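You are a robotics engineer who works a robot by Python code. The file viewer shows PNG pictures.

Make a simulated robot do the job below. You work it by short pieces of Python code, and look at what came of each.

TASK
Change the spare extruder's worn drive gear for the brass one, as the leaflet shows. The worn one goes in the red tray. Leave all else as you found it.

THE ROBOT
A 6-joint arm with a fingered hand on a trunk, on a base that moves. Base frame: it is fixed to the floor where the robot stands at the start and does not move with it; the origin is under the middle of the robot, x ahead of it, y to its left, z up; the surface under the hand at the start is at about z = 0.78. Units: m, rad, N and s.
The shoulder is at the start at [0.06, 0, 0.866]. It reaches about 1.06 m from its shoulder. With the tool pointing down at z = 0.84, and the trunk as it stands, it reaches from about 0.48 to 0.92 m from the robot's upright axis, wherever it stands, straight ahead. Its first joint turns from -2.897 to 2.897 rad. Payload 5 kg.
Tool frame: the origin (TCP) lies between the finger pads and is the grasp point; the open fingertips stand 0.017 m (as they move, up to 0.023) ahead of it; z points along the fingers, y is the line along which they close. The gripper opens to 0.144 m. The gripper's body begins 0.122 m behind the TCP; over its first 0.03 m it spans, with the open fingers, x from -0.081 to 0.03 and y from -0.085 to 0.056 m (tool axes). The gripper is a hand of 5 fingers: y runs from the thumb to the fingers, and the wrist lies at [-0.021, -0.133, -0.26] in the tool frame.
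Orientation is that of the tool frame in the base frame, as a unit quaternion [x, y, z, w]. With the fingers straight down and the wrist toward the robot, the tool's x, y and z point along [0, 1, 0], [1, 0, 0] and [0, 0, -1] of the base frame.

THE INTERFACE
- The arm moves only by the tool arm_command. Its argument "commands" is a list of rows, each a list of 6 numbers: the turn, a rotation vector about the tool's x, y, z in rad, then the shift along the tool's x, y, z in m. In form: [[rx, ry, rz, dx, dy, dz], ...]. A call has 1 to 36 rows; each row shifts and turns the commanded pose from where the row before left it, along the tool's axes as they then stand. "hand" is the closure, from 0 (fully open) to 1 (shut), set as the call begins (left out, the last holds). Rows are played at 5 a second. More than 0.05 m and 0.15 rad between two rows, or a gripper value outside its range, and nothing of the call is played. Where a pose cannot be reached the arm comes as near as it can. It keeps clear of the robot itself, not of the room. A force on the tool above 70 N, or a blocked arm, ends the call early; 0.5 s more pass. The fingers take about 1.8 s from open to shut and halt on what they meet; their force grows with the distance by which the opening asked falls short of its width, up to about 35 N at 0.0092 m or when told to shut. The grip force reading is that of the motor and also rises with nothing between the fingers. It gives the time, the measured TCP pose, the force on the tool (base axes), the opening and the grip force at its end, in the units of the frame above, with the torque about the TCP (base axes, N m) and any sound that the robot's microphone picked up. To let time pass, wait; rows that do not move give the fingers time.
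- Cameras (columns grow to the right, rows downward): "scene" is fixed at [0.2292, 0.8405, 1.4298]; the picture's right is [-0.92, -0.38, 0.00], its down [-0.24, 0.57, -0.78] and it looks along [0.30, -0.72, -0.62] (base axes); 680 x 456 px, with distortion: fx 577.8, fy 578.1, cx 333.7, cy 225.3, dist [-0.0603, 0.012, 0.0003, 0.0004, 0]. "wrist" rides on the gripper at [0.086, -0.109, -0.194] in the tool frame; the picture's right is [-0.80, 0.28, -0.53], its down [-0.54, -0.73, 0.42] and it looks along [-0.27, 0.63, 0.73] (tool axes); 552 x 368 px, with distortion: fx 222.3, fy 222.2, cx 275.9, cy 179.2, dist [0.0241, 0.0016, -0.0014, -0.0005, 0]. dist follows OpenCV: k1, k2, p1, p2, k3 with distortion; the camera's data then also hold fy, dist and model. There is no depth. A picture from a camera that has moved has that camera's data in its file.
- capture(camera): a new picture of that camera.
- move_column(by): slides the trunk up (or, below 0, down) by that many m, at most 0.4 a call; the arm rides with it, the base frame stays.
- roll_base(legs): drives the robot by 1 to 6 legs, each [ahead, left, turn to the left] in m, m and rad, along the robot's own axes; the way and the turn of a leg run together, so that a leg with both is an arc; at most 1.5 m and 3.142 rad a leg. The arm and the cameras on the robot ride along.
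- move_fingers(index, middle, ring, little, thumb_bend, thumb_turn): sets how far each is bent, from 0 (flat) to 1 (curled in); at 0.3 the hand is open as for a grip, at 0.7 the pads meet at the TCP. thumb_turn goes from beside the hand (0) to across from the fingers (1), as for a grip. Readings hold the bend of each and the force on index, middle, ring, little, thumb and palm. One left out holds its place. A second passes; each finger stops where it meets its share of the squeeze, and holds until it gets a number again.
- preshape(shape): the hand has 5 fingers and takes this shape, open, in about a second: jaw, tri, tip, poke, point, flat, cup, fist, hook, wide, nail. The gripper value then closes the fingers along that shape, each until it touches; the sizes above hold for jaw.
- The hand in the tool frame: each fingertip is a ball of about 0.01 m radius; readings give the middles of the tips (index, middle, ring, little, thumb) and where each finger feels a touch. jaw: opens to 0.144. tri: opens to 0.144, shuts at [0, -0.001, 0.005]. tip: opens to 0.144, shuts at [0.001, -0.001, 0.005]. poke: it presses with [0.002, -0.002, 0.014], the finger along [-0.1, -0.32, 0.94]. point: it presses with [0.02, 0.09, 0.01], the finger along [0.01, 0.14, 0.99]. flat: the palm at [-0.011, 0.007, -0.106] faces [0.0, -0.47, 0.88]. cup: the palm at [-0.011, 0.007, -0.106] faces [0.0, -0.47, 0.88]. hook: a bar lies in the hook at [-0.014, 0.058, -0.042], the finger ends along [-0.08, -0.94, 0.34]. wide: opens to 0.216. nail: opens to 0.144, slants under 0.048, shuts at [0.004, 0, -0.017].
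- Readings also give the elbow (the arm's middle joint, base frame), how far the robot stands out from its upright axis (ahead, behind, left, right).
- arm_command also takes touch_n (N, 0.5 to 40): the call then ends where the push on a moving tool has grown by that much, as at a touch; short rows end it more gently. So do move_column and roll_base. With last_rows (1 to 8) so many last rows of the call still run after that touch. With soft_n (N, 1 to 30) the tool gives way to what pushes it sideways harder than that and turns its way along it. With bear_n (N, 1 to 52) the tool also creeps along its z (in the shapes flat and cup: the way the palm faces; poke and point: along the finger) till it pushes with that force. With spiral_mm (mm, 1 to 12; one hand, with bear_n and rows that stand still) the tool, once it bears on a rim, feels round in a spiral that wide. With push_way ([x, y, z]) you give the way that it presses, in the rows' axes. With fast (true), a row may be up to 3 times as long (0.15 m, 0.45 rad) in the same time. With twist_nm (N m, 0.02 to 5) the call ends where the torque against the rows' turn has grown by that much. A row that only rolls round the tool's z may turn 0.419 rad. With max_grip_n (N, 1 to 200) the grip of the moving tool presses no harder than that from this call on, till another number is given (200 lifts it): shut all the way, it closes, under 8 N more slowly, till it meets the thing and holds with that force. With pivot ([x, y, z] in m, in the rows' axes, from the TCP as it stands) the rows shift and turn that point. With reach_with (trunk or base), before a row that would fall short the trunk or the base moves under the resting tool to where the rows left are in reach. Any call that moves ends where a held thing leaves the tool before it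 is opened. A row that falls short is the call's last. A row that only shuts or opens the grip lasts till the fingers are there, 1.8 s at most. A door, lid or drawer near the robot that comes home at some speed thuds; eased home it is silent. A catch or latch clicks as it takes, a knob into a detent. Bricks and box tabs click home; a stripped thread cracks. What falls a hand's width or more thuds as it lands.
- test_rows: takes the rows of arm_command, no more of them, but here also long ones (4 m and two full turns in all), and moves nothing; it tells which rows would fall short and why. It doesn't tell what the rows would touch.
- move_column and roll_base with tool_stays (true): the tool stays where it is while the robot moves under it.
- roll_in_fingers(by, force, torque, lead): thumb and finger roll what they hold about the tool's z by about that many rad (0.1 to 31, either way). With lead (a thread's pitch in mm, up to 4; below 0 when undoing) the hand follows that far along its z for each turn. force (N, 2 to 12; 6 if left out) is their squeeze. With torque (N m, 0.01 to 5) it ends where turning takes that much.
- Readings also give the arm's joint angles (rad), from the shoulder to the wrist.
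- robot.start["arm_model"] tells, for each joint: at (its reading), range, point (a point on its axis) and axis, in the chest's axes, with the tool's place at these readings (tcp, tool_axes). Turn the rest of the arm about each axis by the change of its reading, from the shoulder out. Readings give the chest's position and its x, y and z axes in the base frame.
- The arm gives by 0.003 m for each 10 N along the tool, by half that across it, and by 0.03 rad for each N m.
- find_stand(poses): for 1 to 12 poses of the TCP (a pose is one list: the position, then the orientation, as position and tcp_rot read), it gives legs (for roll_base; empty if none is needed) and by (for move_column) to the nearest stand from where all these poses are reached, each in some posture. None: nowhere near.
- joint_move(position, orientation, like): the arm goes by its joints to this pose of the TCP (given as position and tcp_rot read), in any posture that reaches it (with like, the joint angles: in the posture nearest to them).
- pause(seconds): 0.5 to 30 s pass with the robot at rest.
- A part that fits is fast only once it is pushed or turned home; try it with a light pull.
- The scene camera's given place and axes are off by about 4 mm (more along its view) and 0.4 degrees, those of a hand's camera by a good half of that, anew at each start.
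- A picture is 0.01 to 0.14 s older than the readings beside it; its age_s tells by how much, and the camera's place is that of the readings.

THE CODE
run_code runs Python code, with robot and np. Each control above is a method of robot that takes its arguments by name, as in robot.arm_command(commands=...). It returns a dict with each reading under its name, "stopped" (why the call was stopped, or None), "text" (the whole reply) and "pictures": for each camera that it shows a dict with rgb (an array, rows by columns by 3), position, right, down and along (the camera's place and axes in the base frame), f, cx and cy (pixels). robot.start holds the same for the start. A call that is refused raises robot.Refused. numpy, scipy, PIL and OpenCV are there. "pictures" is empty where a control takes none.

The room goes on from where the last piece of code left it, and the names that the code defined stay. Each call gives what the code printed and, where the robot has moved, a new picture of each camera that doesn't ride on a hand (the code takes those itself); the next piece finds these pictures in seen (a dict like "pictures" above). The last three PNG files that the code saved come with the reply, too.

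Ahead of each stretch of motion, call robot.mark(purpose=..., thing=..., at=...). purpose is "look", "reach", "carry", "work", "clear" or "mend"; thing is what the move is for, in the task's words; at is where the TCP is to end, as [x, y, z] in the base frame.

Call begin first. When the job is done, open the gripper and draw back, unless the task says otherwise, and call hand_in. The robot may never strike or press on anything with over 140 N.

Request:
begin()

```text
The code runs in /workdir/runs/start0.
time_s: 0.0
position: [0.4755, 0.2527, 1.0002]
tcp_rot: [0.707, 0.707, 0.0, 0.001]
contact_force: [-0.3, -0.1, -1.0]
torque: [-0.01, 0.03, 0.0]
width: 0.1438
finger_force: 0.0
shape: jaw
bend: [0.3, 0.3, 0.3, 0.3, 0.3, 0.97]
finger forces: [0.1, 0.1, 0.0, 0.0, 0.0, 0.1]
fingertips: [[0.0084, 0.0812, 0.0052], [-0.0161, 0.0815, 0.006], [-0.0384, 0.0833, 0.0001], [-0.061, 0.0795, -0.0255], [0.0003, -0.0822, 0.0028]]
joint angles: [-0.682, -0.239, 0.0, 1.799, -0.799, 1.288, 0.429]
elbow: [0.0253, -0.0284, 1.2173]
trunk travel left (down, up): [-0.275, 0.315]
robot x, y, heading: [-0.0011, 0.0001, 0.002]
stands out: [0.584, 0.319, 0.357, 0.319]
chest position: [-0.0, 0.0013, 0.8656]
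chest axes: [[1.0, 0.0, -0.0003], [0.0, 1.0, -0.0009], [0.0003, 0.0009, 1.0]]
at 0 s; pictures: scene
```

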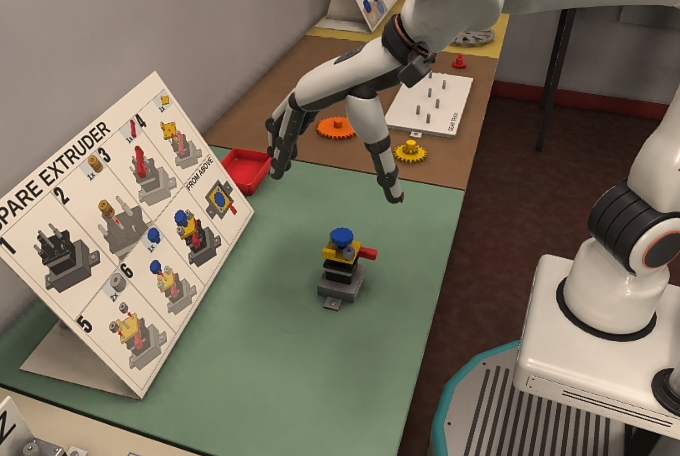

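```python
import numpy as np, cv2, os
from PIL import Image
print(robot.start.keys())
print(robot.start['arm_model'])
s=robot.capture(camera='scene'); w=robot.capture(camera='wrist')
print(s.keys())
ps=s['pictures']['scene']; pw=w['pictures']['wrist']
print({k:v for k,v in ps.items() if k!='rgb'})
print({k:v for k,v in pw.items() if k!='rgb'})
def sv(rgb,name,crop=None,z=1):
    im=Image.fromarray(np.asarray(rgb).astype(np.uint8))
    if crop: im=im.crop(crop)
    im=im.resize((int(im.width*z),int(im.height*z)),Image.LANCZOS); im.save(name)
sv(pw['rgb'],'w0.png',z=2.5)
sv(ps['rgb'],'leaf.png',(0,60,270,410),4)
sv(ps['rgb'],'ext.png',(290,200,410,330),8)
```

```text
dict_keys(['stopped', 'text', 'time_s', 'position', 'tcp_rot', 'contact_force', 'torque', 'width', 'finger_force', 'shape', 'bend', 'finger forces', 'fingertips', 'joint angles', 'elbow', 'trunk travel left (down, up)', 'robot x, y, heading', 'stands out', 'chest position', 'chest axes', 'pictures', 'arm_model'])
{'at': [-0.68173, -0.23946, 0.0, 1.80013, -0.79919, 1.28805, 0.42865], 'range': [[-2.86234, 2.86234], [-1.46608, 2.05949], [0.0, 0.0], [0.03491, 2.56563], [-2.86234, 2.86234], [-2.86234, 2.86234], [-3.00197, 3.00197]], 'point': [[0.0598, -0.0006, -0.1714], [0.0597, -0.0008, 0.0003], [0.0402, -0.0167, 0.1033], [0.024, -0.03, 0.3531], [0.1256, 0.0525, 0.3937], [0.3422, 0.2282, 0.3968], [0.3844, 0.2283, 0.3409]], 'axis': [[0.0003, 0.0009, -1.0], [-0.6301, 0.7765, 0.0005], [0.0, 0.0, 0.0], [-0.6301, 0.7765, 0.0005], [0.7764, 0.6301, 0.0109], [0.013, 0.7885, -0.6149], [0.6016, 0.0015, -0.7988]], 'slides': [False, False, False, False, False, False, False], 'tcp': [0.4755, 0.25, 0.1366], 'tool_axes': [[-0.0006, 1.0, 0.0015], [1.0, 0.0006, -0.0002], [-0.0002, 0.0015, -1.0]]}
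dict_keys(['stopped', 'text', 'taken', 'pictures'])
{'position': array([0.2292, 0.8405, 1.4298]), 'right': array([-0.9232, -0.3843,  0.    ]), 'down': array([-0.239 ,  0.5741, -0.7831]), 'along': array([ 0.301 , -0.723 , -0.6219]), 'f': 577.8, 'cx': 333.7, 'cy': 225.3, 'fy': 578.1, 'dist': array([-0.0603,  0.012 ,  0.0003,  0.0004,  0.    ]), 'model': 'radial', 'age_s': 0.132}
{'position': array([0.3666, 0.3394, 1.1953]), 'right': array([ 0.2847, -0.7961,  0.534 ]), 'down': array([-0.7249, -0.5434, -0.4234]), 'along': array([ 0.6272, -0.2666, -0.7318]), 'f': 222.3, 'cx': 275.9, 'cy': 179.2, 'fy': 222.2, 'dist': array([ 0.0241,  0.0016, -0.0014, -0.0005,  0.    ]), 'model': 'radial', 'age_s': 0.122}
at 0 s; pictures: w0.png, leaf.png, ext.png
```

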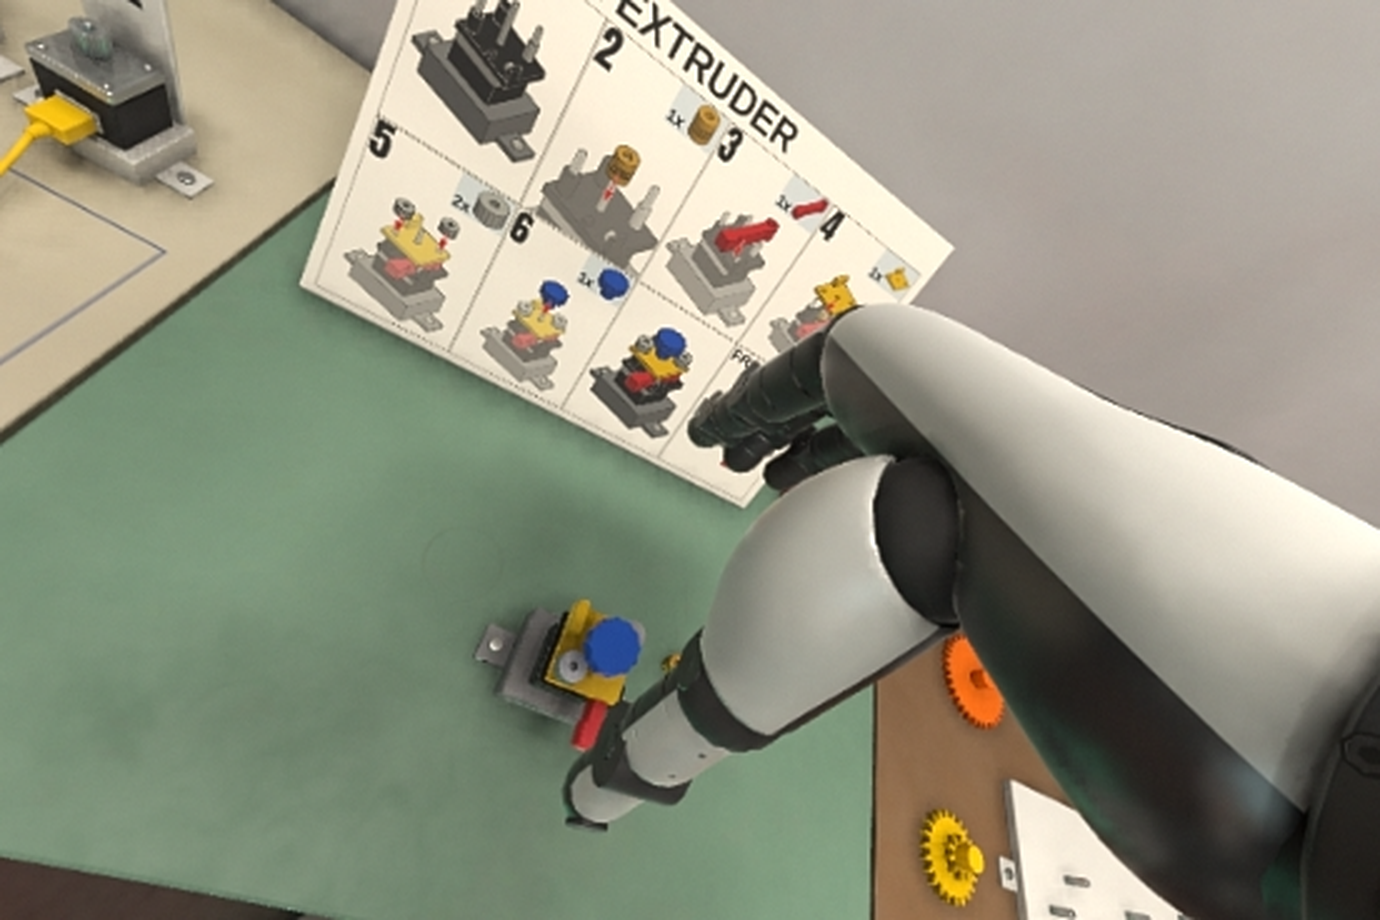

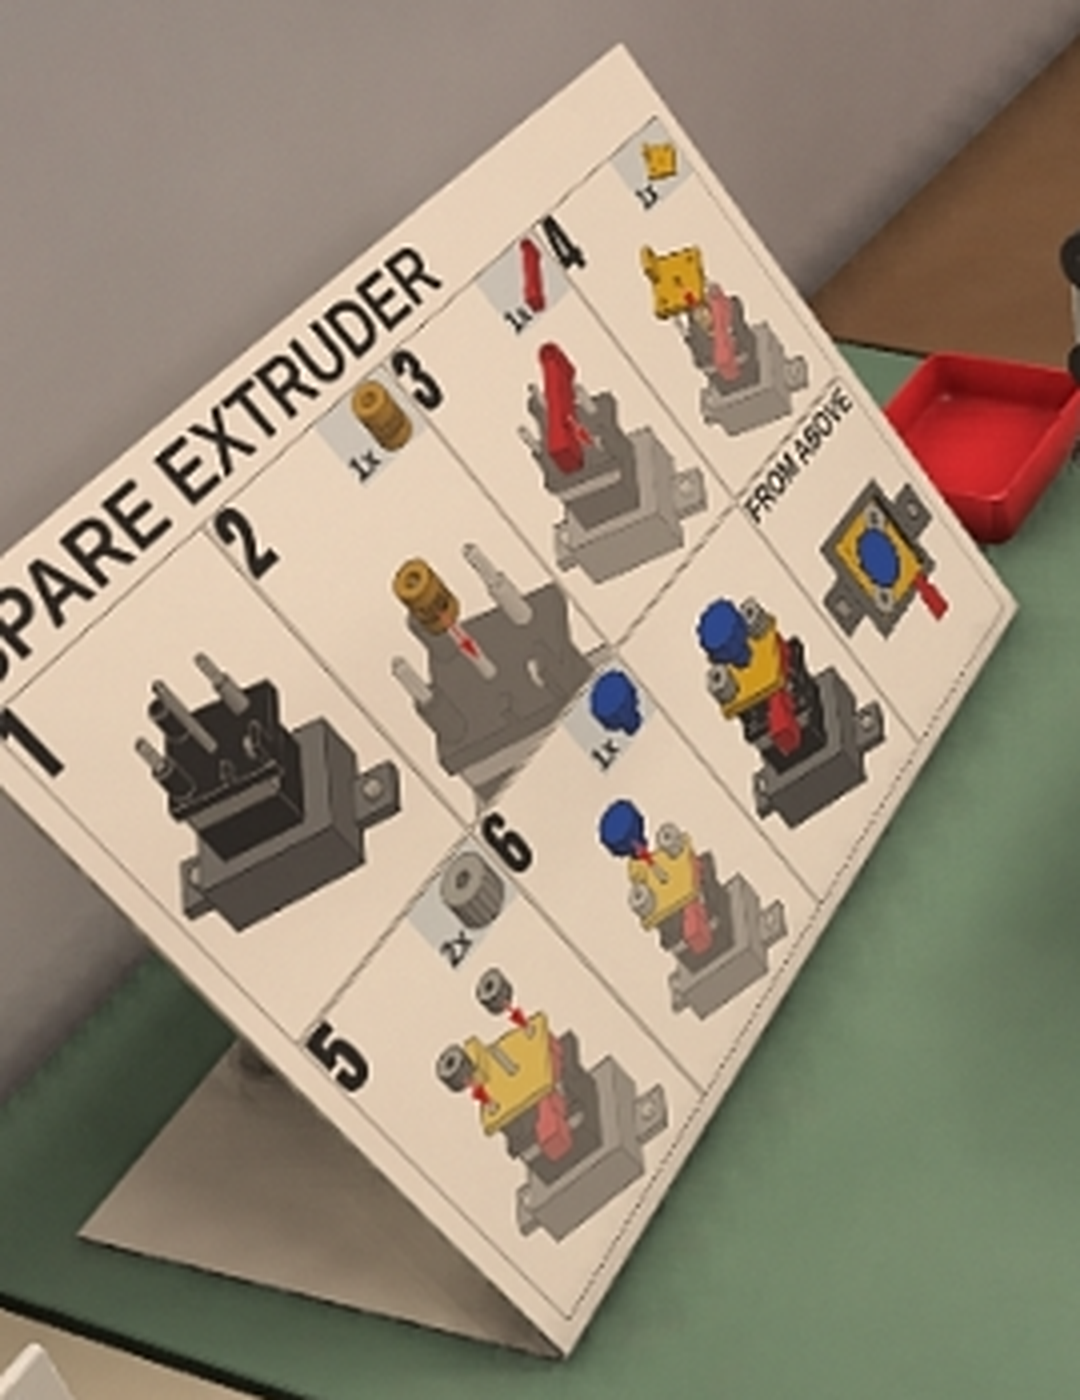

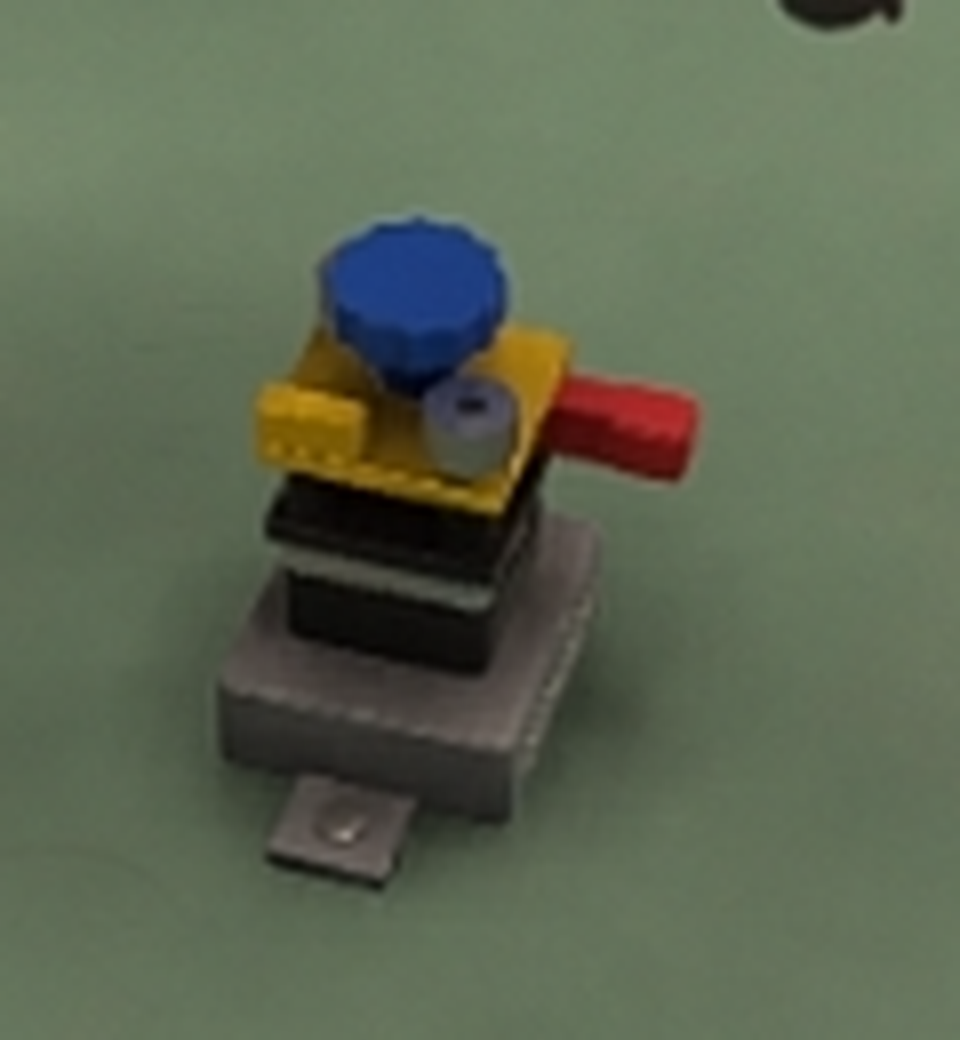

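```python
from scipy.spatial.transform import Rotation as R
def cap(cam,n=1):
    acc=None
    for i in range(n):
        p=robot.capture(camera=cam)['pictures'][cam]
        acc=p['rgb'].astype(float) if acc is None else acc+p['rgb']
    p=dict(p); p['rgb']=acc/n
    return p
def Kof(p): return np.array([[p['f'],0,p['cx']],[0,p['fy'],p['cy']],[0,0,1]])
def Rof(p): return np.array([p['right'],p['down'],p['along']]).T
def ray(p,u,v):
    x=cv2.undistortPoints(np.array([[[u,v]]],float),Kof(p),np.array(p['dist'])).ravel()
    d=Rof(p)@np.array([x[0],x[1],1]); return np.array(p['position']),d/np.linalg.norm(d)
def atz(p,u,v,z):
    o,d=ray(p,u,v); return o+d*(z-o[2])/d[2]
def proj(p,X):
    X=np.atleast_2d(np.array(X,float)); Xc=(X-p['position'])@Rof(p)
    uv,_=cv2.projectPoints(Xc,np.zeros(3),np.zeros(3),Kof(p),np.array(p['dist']))
    return uv.reshape(-1,2)
def tri(obs):
    A=np.zeros((3,3));b=np.zeros(3)
    rs=[ray(*o) for o in obs]
    for o,d in rs:
        M=np.eye(3)-np.outer(d,d);A+=M;b+=M@o
    X=np.linalg.solve(A,b)
    return X,[np.linalg.norm(np.cross(X-o,d)) for o,d in rs]
S0=cap('scene',12); W0=cap('wrist',12)
src=np.float32([[155,71],[254,212],[141,399],[-18,211]])
def rect(p,src,W=1400,H=900):
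    M=cv2.getPerspectiveTransform(np.float32(src),np.float32([[W,0],[W,H],[0,H],[0,0]]))
    return cv2.warpPerspective(p['rgb'].astype(np.float32),M,(W,H),flags=cv2.INTER_CUBIC).clip(0,255)
sv(rect(S0,src),'leafS.png')
sv(rect(W0,[[381,98],[297,202],[120,114],[185,-70]]),'leafW.png')
sv(W0['rgb'],'extW.png',(180,225,290,315),10)
```

```text
at 0 s; pictures: leafS.png, leafW.png, extW.png
```

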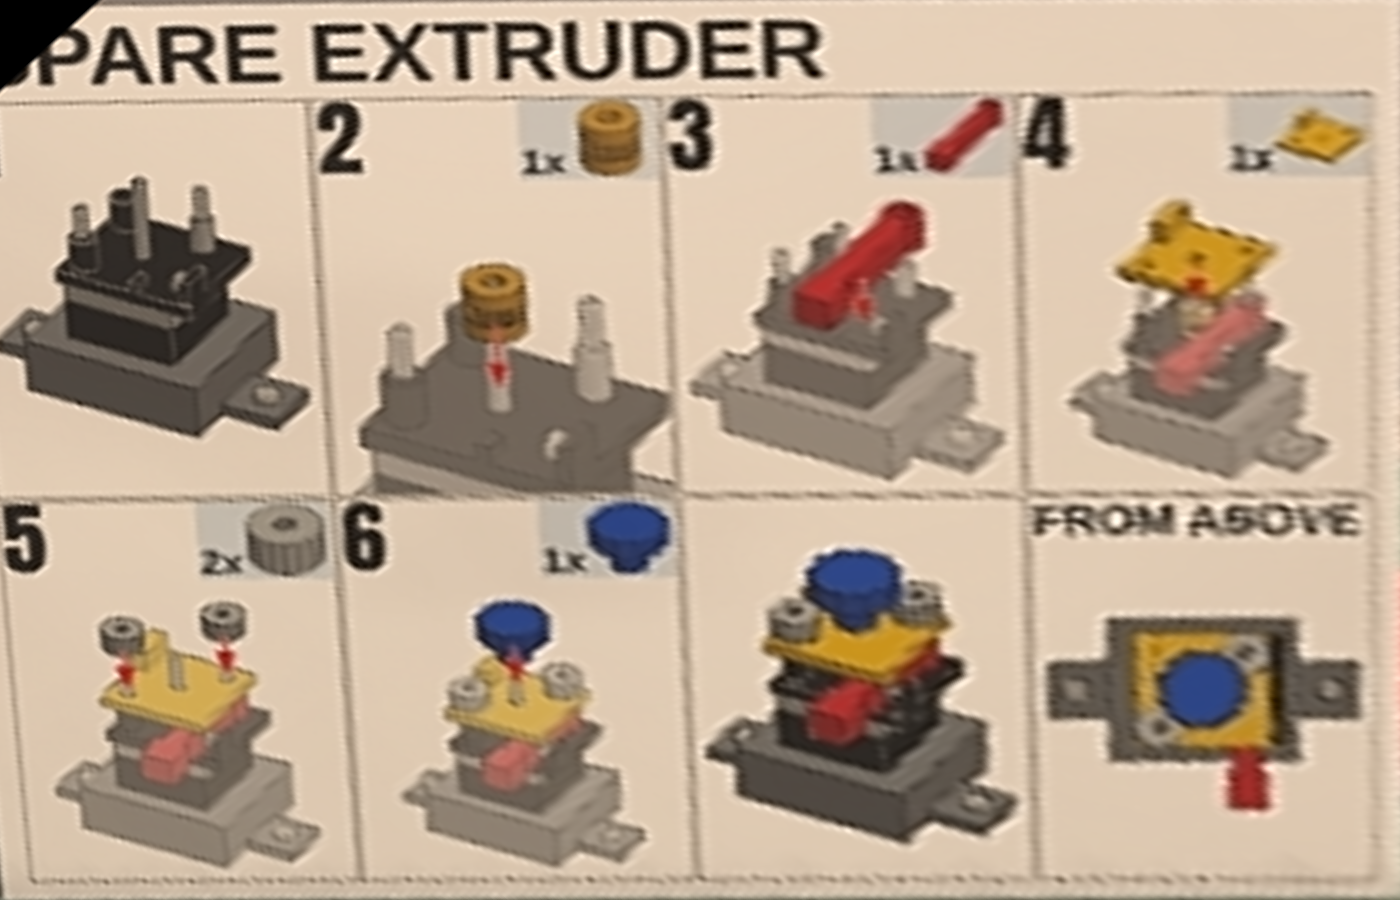

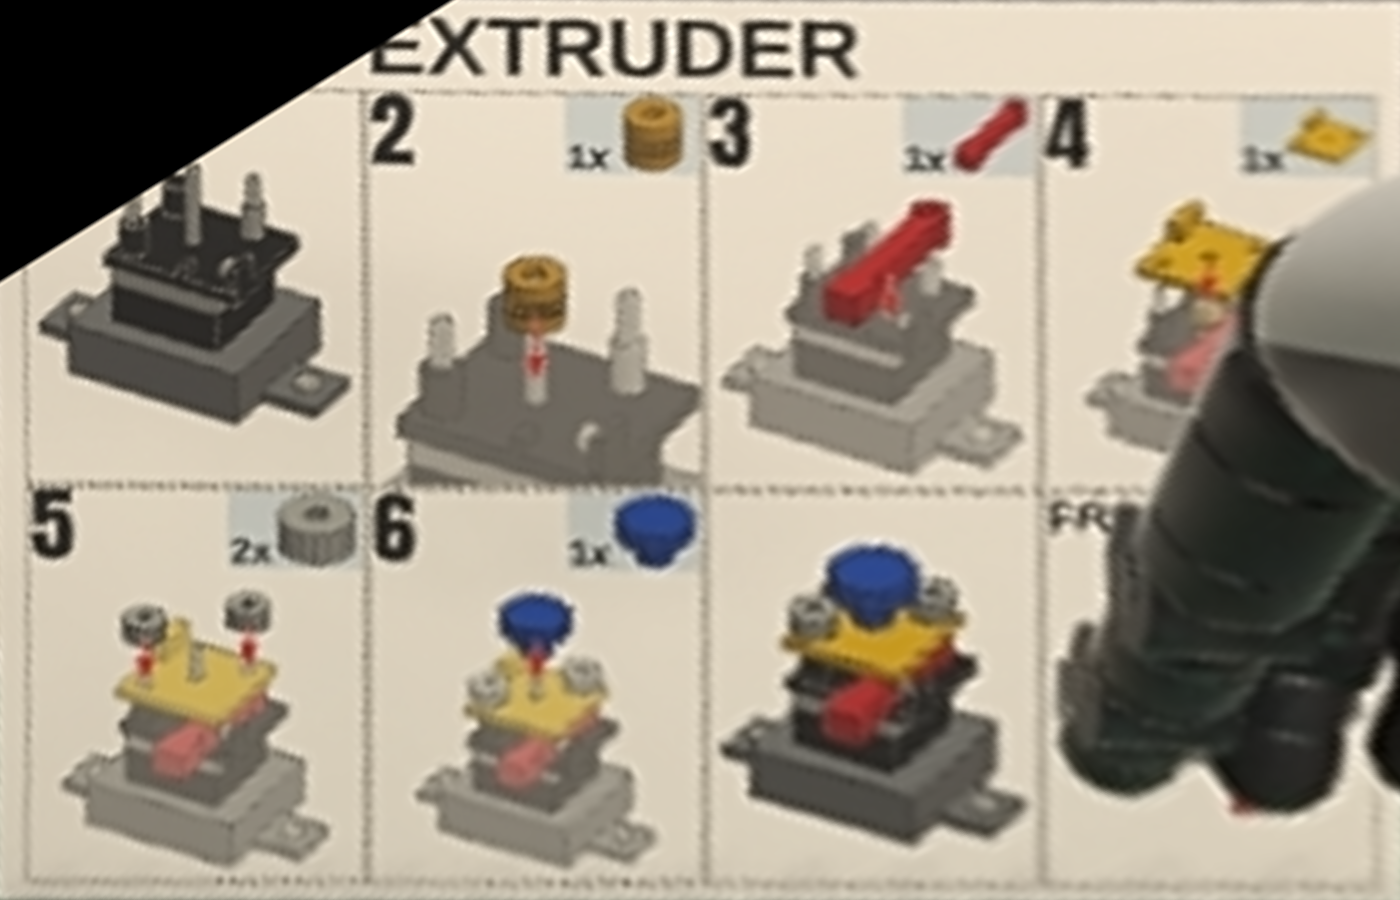

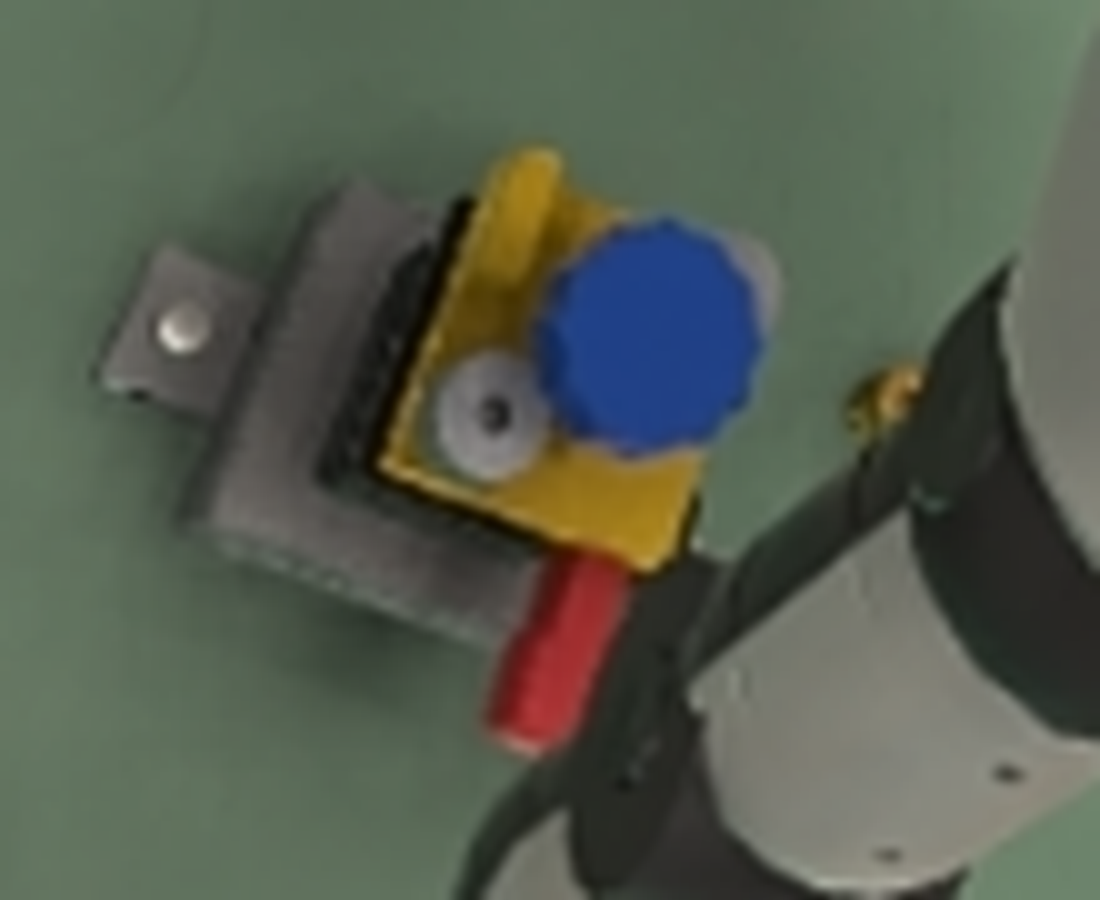

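```python
sv(S0['rgb'],'extS.png',(305,215,395,320),10)
def sS(x,y): return (S0,290+(x+.5)/8-.5,200+(y+.5)/8-.5)
def sW(x,y): return (W0,180+(x+.5)/10-.5,225+(y+.5)/10-.5)
pts={'knob':(sS(414,277),sW(657,338)),'nut':(sS(471,403),sW(494,414)),'screw':(sS(343,820),sW(184,326)),
'covNL':(sS(500,502),sW(384,462)),'covNR':(sS(572,340),sW(660,568)),'baseNL':(sS(517,750),sW(212,530)),'baseFL':(sS(222,680),sW(358,182)),'lev':(sS(692,415),sW(530,745))}
for k,v in pts.items():
    X,e=tri(v);print(k,X.round(4),np.round(e,4))
for k,(u,v) in {'tray1':(233,149),'tray2':(272,155),'tray3':(251,185)}.items(): print(k,atz(S0,u,v,0.8).round(3))
print('gear',atz(*sW(895,395),0.79))
for uv in [(141,399),(254,212),(466,191),(398,456),(210,146),(0,385)]: print(uv,atz(S0,*uv,0.78).round(3))
```

```text
knob [0.4724 0.2272 0.8892] [0. 0.]
nut [0.4563 0.2407 0.875 ] [0.0008 0.0008]
screw [0.4697 0.2712 0.79  ] [0.0014 0.0014]
covNL [0.4477 0.2483 0.8601] [0.0011 0.0011]
covNR [0.4506 0.2038 0.8634] [0.0013 0.0013]
baseNL [0.4411 0.2541 0.8038] [0.0014 0.0014]
baseFL [0.4998 0.2589 0.8047] [0.0011 0.0011]
lev [0.4234 0.2115 0.8596] [0.0012 0.0012]
tray1 [ 0.83  -0.049  0.8  ]
tray2 [ 0.742 -0.059  0.8  ]
tray3 [0.729 0.054 0.8  ]
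gear [0.51909091 0.13919439 0.79      ]
(141, 399) [0.637 0.524 0.78 ]
(254, 212) [0.696 0.105 0.78 ]
(466, 191) [ 0.346 -0.114  0.78 ]
(398, 456) [0.299 0.47  0.78 ]
(210, 146) [ 0.902 -0.069  0.78 ]
(0, 385) [0.83  0.584 0.78 ]
at 0 s; pictures: extS.png
```

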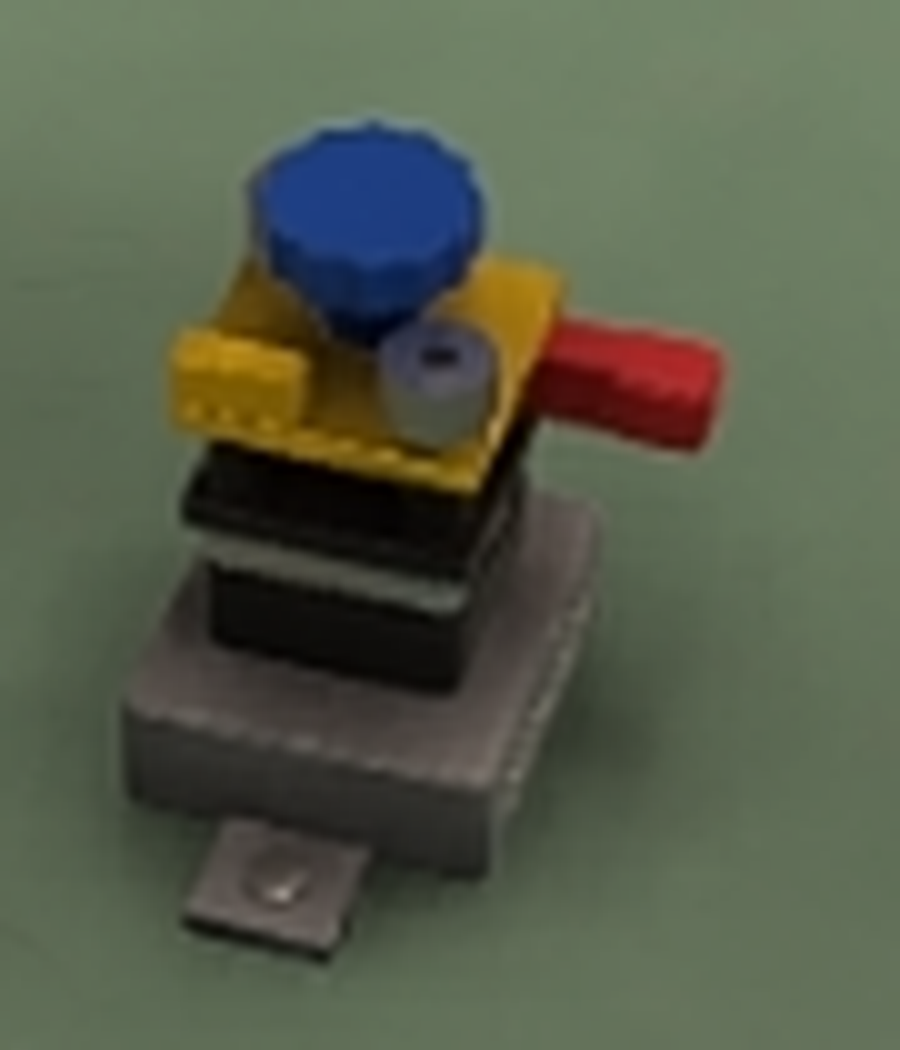

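```python
S0=cap('scene',30); W0=cap('wrist',30)
def sharp(im,s=1.0,a=1.0):
    im=im.astype(np.float32); return (im+a*(im-cv2.GaussianBlur(im,(0,0),s))).clip(0,255)
def gam(im,g=0.7): return 255*(np.clip(im,0,255)/255)**g
A=rect(dict(rgb=sharp(S0['rgb'],0.8,0.5)),[[155,71],[254,212],[141,399],[-26,214]],2800,1800)
B=rect(dict(rgb=sharp(W0['rgb'],0.8,0.5)),[[381,98],[297,202],[120,114],[185,-70]],2800,1800)
sv(gam(np.vstack([A[180:1000,:1400],B[180:1000,:1400]]),0.75),'l1.png')
sv(gam(np.vstack([A[180:1000,1350:2800],B[180:1000,1350:2800]]),0.9),'l2.png')
sv(gam(A[1000:1800,1350:2800],0.8),'l3.png')
```

```text
at 0 s; pictures: l1.png, l2.png, l3.png
```

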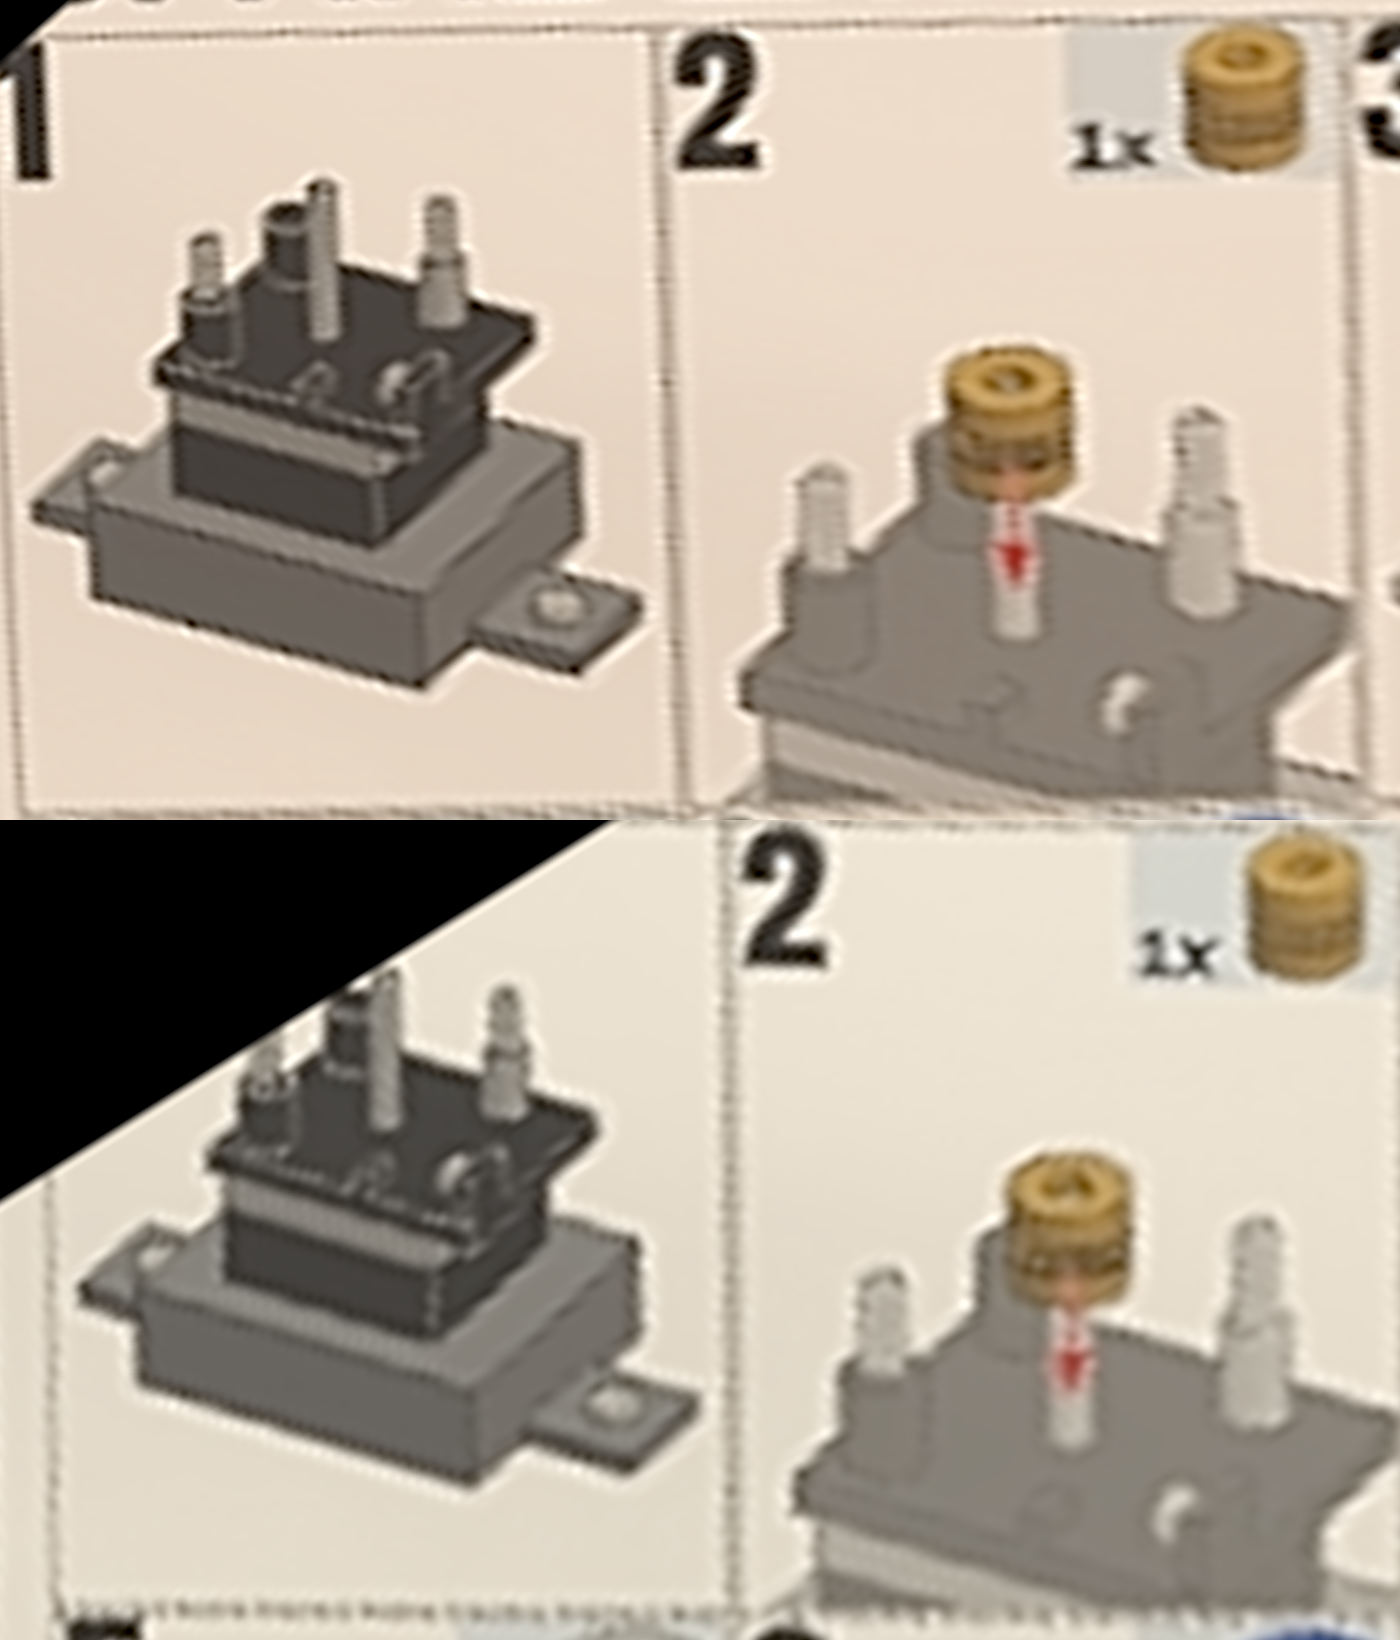

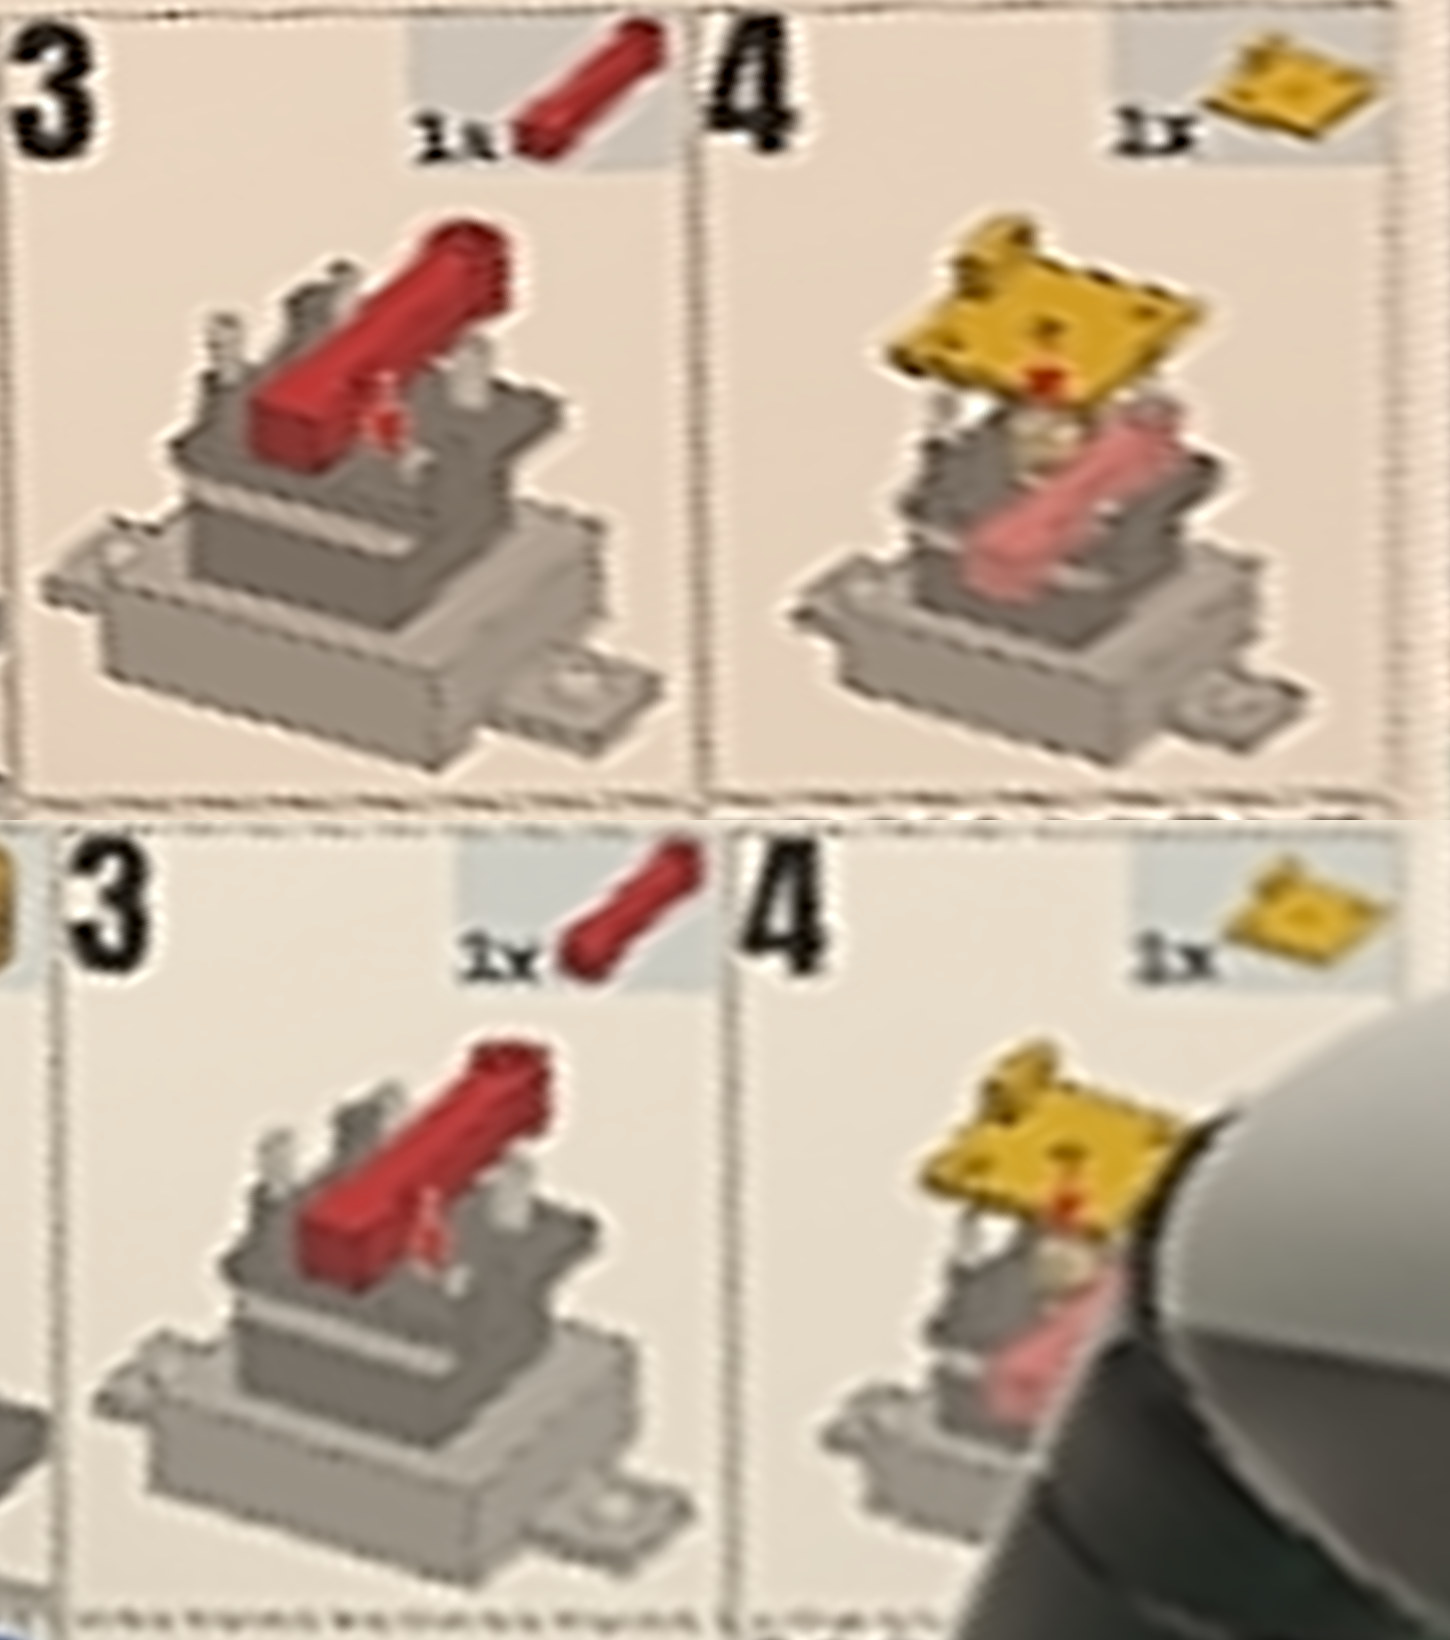

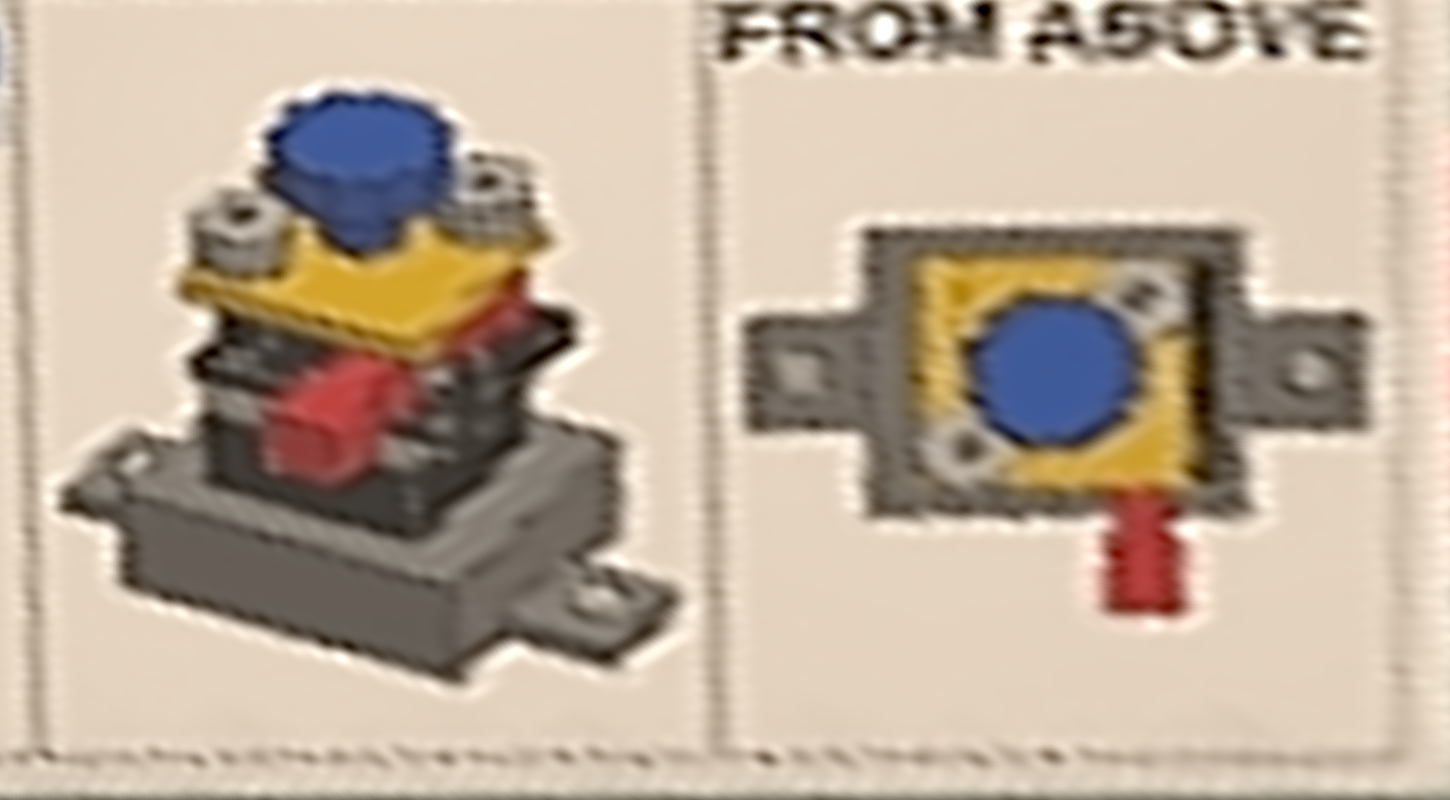

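```python
np.set_printoptions(suppress=True,precision=4,linewidth=160)
last=robot.start
R0=np.array([[0,1,0],[1,0,0],[0,0,-1.]]).T
def Ry(deg): return R.from_euler('z',deg,degrees=True)*R.from_matrix(R0)
def pose(r=None):
    r=r or last; return np.array(r['position'],float),R.from_quat(r['tcp_rot'])
def yawof(Rm):
    y=Rm.as_matrix()[:,1]; return np.degrees(np.arctan2(y[1],y[0]))
def rows_from(p,Rm,poses):
    rows=[]
    for q,Q in poses:
        rows.append(list((Rm.inv()*Q).as_rotvec())+list(Rm.inv().apply(q-p))); p,Rm=q,Q
    return [[float(x) for x in r] for r in rows]
def show(r,full=False):
    p,Q=pose(r)
    tilt=(Q*Ry(yawof(Q)).inv()).as_rotvec()
    print('t',r['time_s'],'p',p,'yaw %.1f'%yawof(Q),'tilt',tilt.round(3),'F',r['contact_force'],'T',r['torque'],'w',r['width'],'ff',r['finger_force'],r.get('finger forces'),'stop:',r['stopped'])
    if full: print(r['text'])
for yaw in (-90,-60,-45,0,45,60,90,135):
    p,Q=pose()
    t=robot.test_rows(commands=rows_from(p,Q,[(np.array([0.472,0.227,0.93]),Ry(yaw)),(np.array([0.456,0.227,0.85]),Ry(yaw)),(np.array([0.45,0.32,0.79]),Ry(yaw))]))
    print(yaw,t['text'])
robot.mark(purpose='reach',thing='blue knob',at=[0.472,0.227,0.889])
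last=robot.preshape(shape='tip'); show(last,True)
W1=cap('wrist',8); sv(W1['rgb'],'w.png',z=2.5)
```

```text
-90 every row is in reach
fingertips at the last pose, as now bent (base frame): [[0.459, 0.238, 0.787], [0.434, 0.237, 0.786], [0.411, 0.236, 0.792], [0.389, 0.239, 0.818], [0.45, 0.402, 0.789]]
-60 every row is in reach
fingertips at the last pose, as now bent (base frame): [[0.498, 0.253, 0.787], [0.477, 0.24, 0.786], [0.458, 0.227, 0.792], [0.437, 0.219, 0.818], [0.408, 0.39, 0.789]]
-45 every row is in reach
fingertips at the last pose, as now bent (base frame): [[0.514, 0.268, 0.787], [0.497, 0.249, 0.786], [0.481, 0.232, 0.792], [0.463, 0.219, 0.818], [0.391, 0.377, 0.789]]
0 every row is in reach
fingertips at the last pose, as now bent (base frame): [[0.531, 0.328, 0.787], [0.532, 0.303, 0.786], [0.533, 0.28, 0.792], [0.53, 0.258, 0.818], [0.367, 0.319, 0.789]]
45 every row is in reach
fingertips at the last pose, as now bent (base frame): [[0.501, 0.382, 0.787], [0.519, 0.365, 0.786], [0.536, 0.35, 0.792], [0.55, 0.332, 0.818], [0.391, 0.26, 0.789]]
60 every row is in reach
fingertips at the last pose, as now bent (base frame): [[0.482, 0.393, 0.787], [0.505, 0.382, 0.786], [0.525, 0.371, 0.792], [0.543, 0.357, 0.818], [0.408, 0.247, 0.789]]
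90 every row is in reach
fingertips at the last pose, as now bent (base frame): [[0.441, 0.4, 0.787], [0.466, 0.401, 0.786], [0.489, 0.402, 0.792], [0.511, 0.399, 0.818], [0.45, 0.236, 0.789]]
135 every row is in reach
fingertips at the last pose, as now bent (base frame): [[0.386, 0.369, 0.787], [0.403, 0.388, 0.786], [0.419, 0.405, 0.792], [0.436, 0.418, 0.818], [0.509, 0.26, 0.789]]
t 0.9 p [0.4752 0.2511 1.0023] yaw 0.0 tilt [-0.001 -0.001 -0.   ] F [0.2, 0.7, -0.1] T [-0.02, 0.01, 0.02] w 0.1401 ff 0.0 [0.0, 0.1, 0.0, 0.0, 0.0, 0.0] stop: None
time_s: 0.9
position: [0.4752, 0.2511, 1.0023]
tcp_rot: [0.707, 0.707, 0.0, 0.001]
contact_force: [0.2, 0.7, -0.1]
torque: [-0.02, 0.01, 0.02]
width: 0.1401
finger_force: 0.0
shape: tip
bend: [0.32, 0.9, 0.94, 0.93, 0.31, 0.97]
finger forces: [0.0, 0.1, 0.0, 0.0, 0.0, 0.0]
fingertips: [[0.0012, 0.0764, 0.0061], [-0.0136, -0.0059, -0.0605], [-0.0372, -0.0108, -0.0768], [-0.0514, -0.0127, -0.079], [0.0003, -0.0822, 0.0028]]
joint angles: [-0.682, -0.239, 0.0, 1.799, -0.801, 1.292, 0.428]
elbow: [0.0253, -0.0284, 1.2173]
trunk travel left (down, up): [-0.275, 0.315]
robot x, y, heading: [-0.0011, 0.0001, 0.002]
stands out: [0.565, 0.319, 0.357, 0.319]
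chest position: [-0.0001, 0.0013, 0.8656]
chest axes: [[1.0, 0.0, -0.0003], [0.0, 1.0, -0.0009], [0.0003, 0.0009, 1.0]]
at 1 s; pictures: scene, w.png
```

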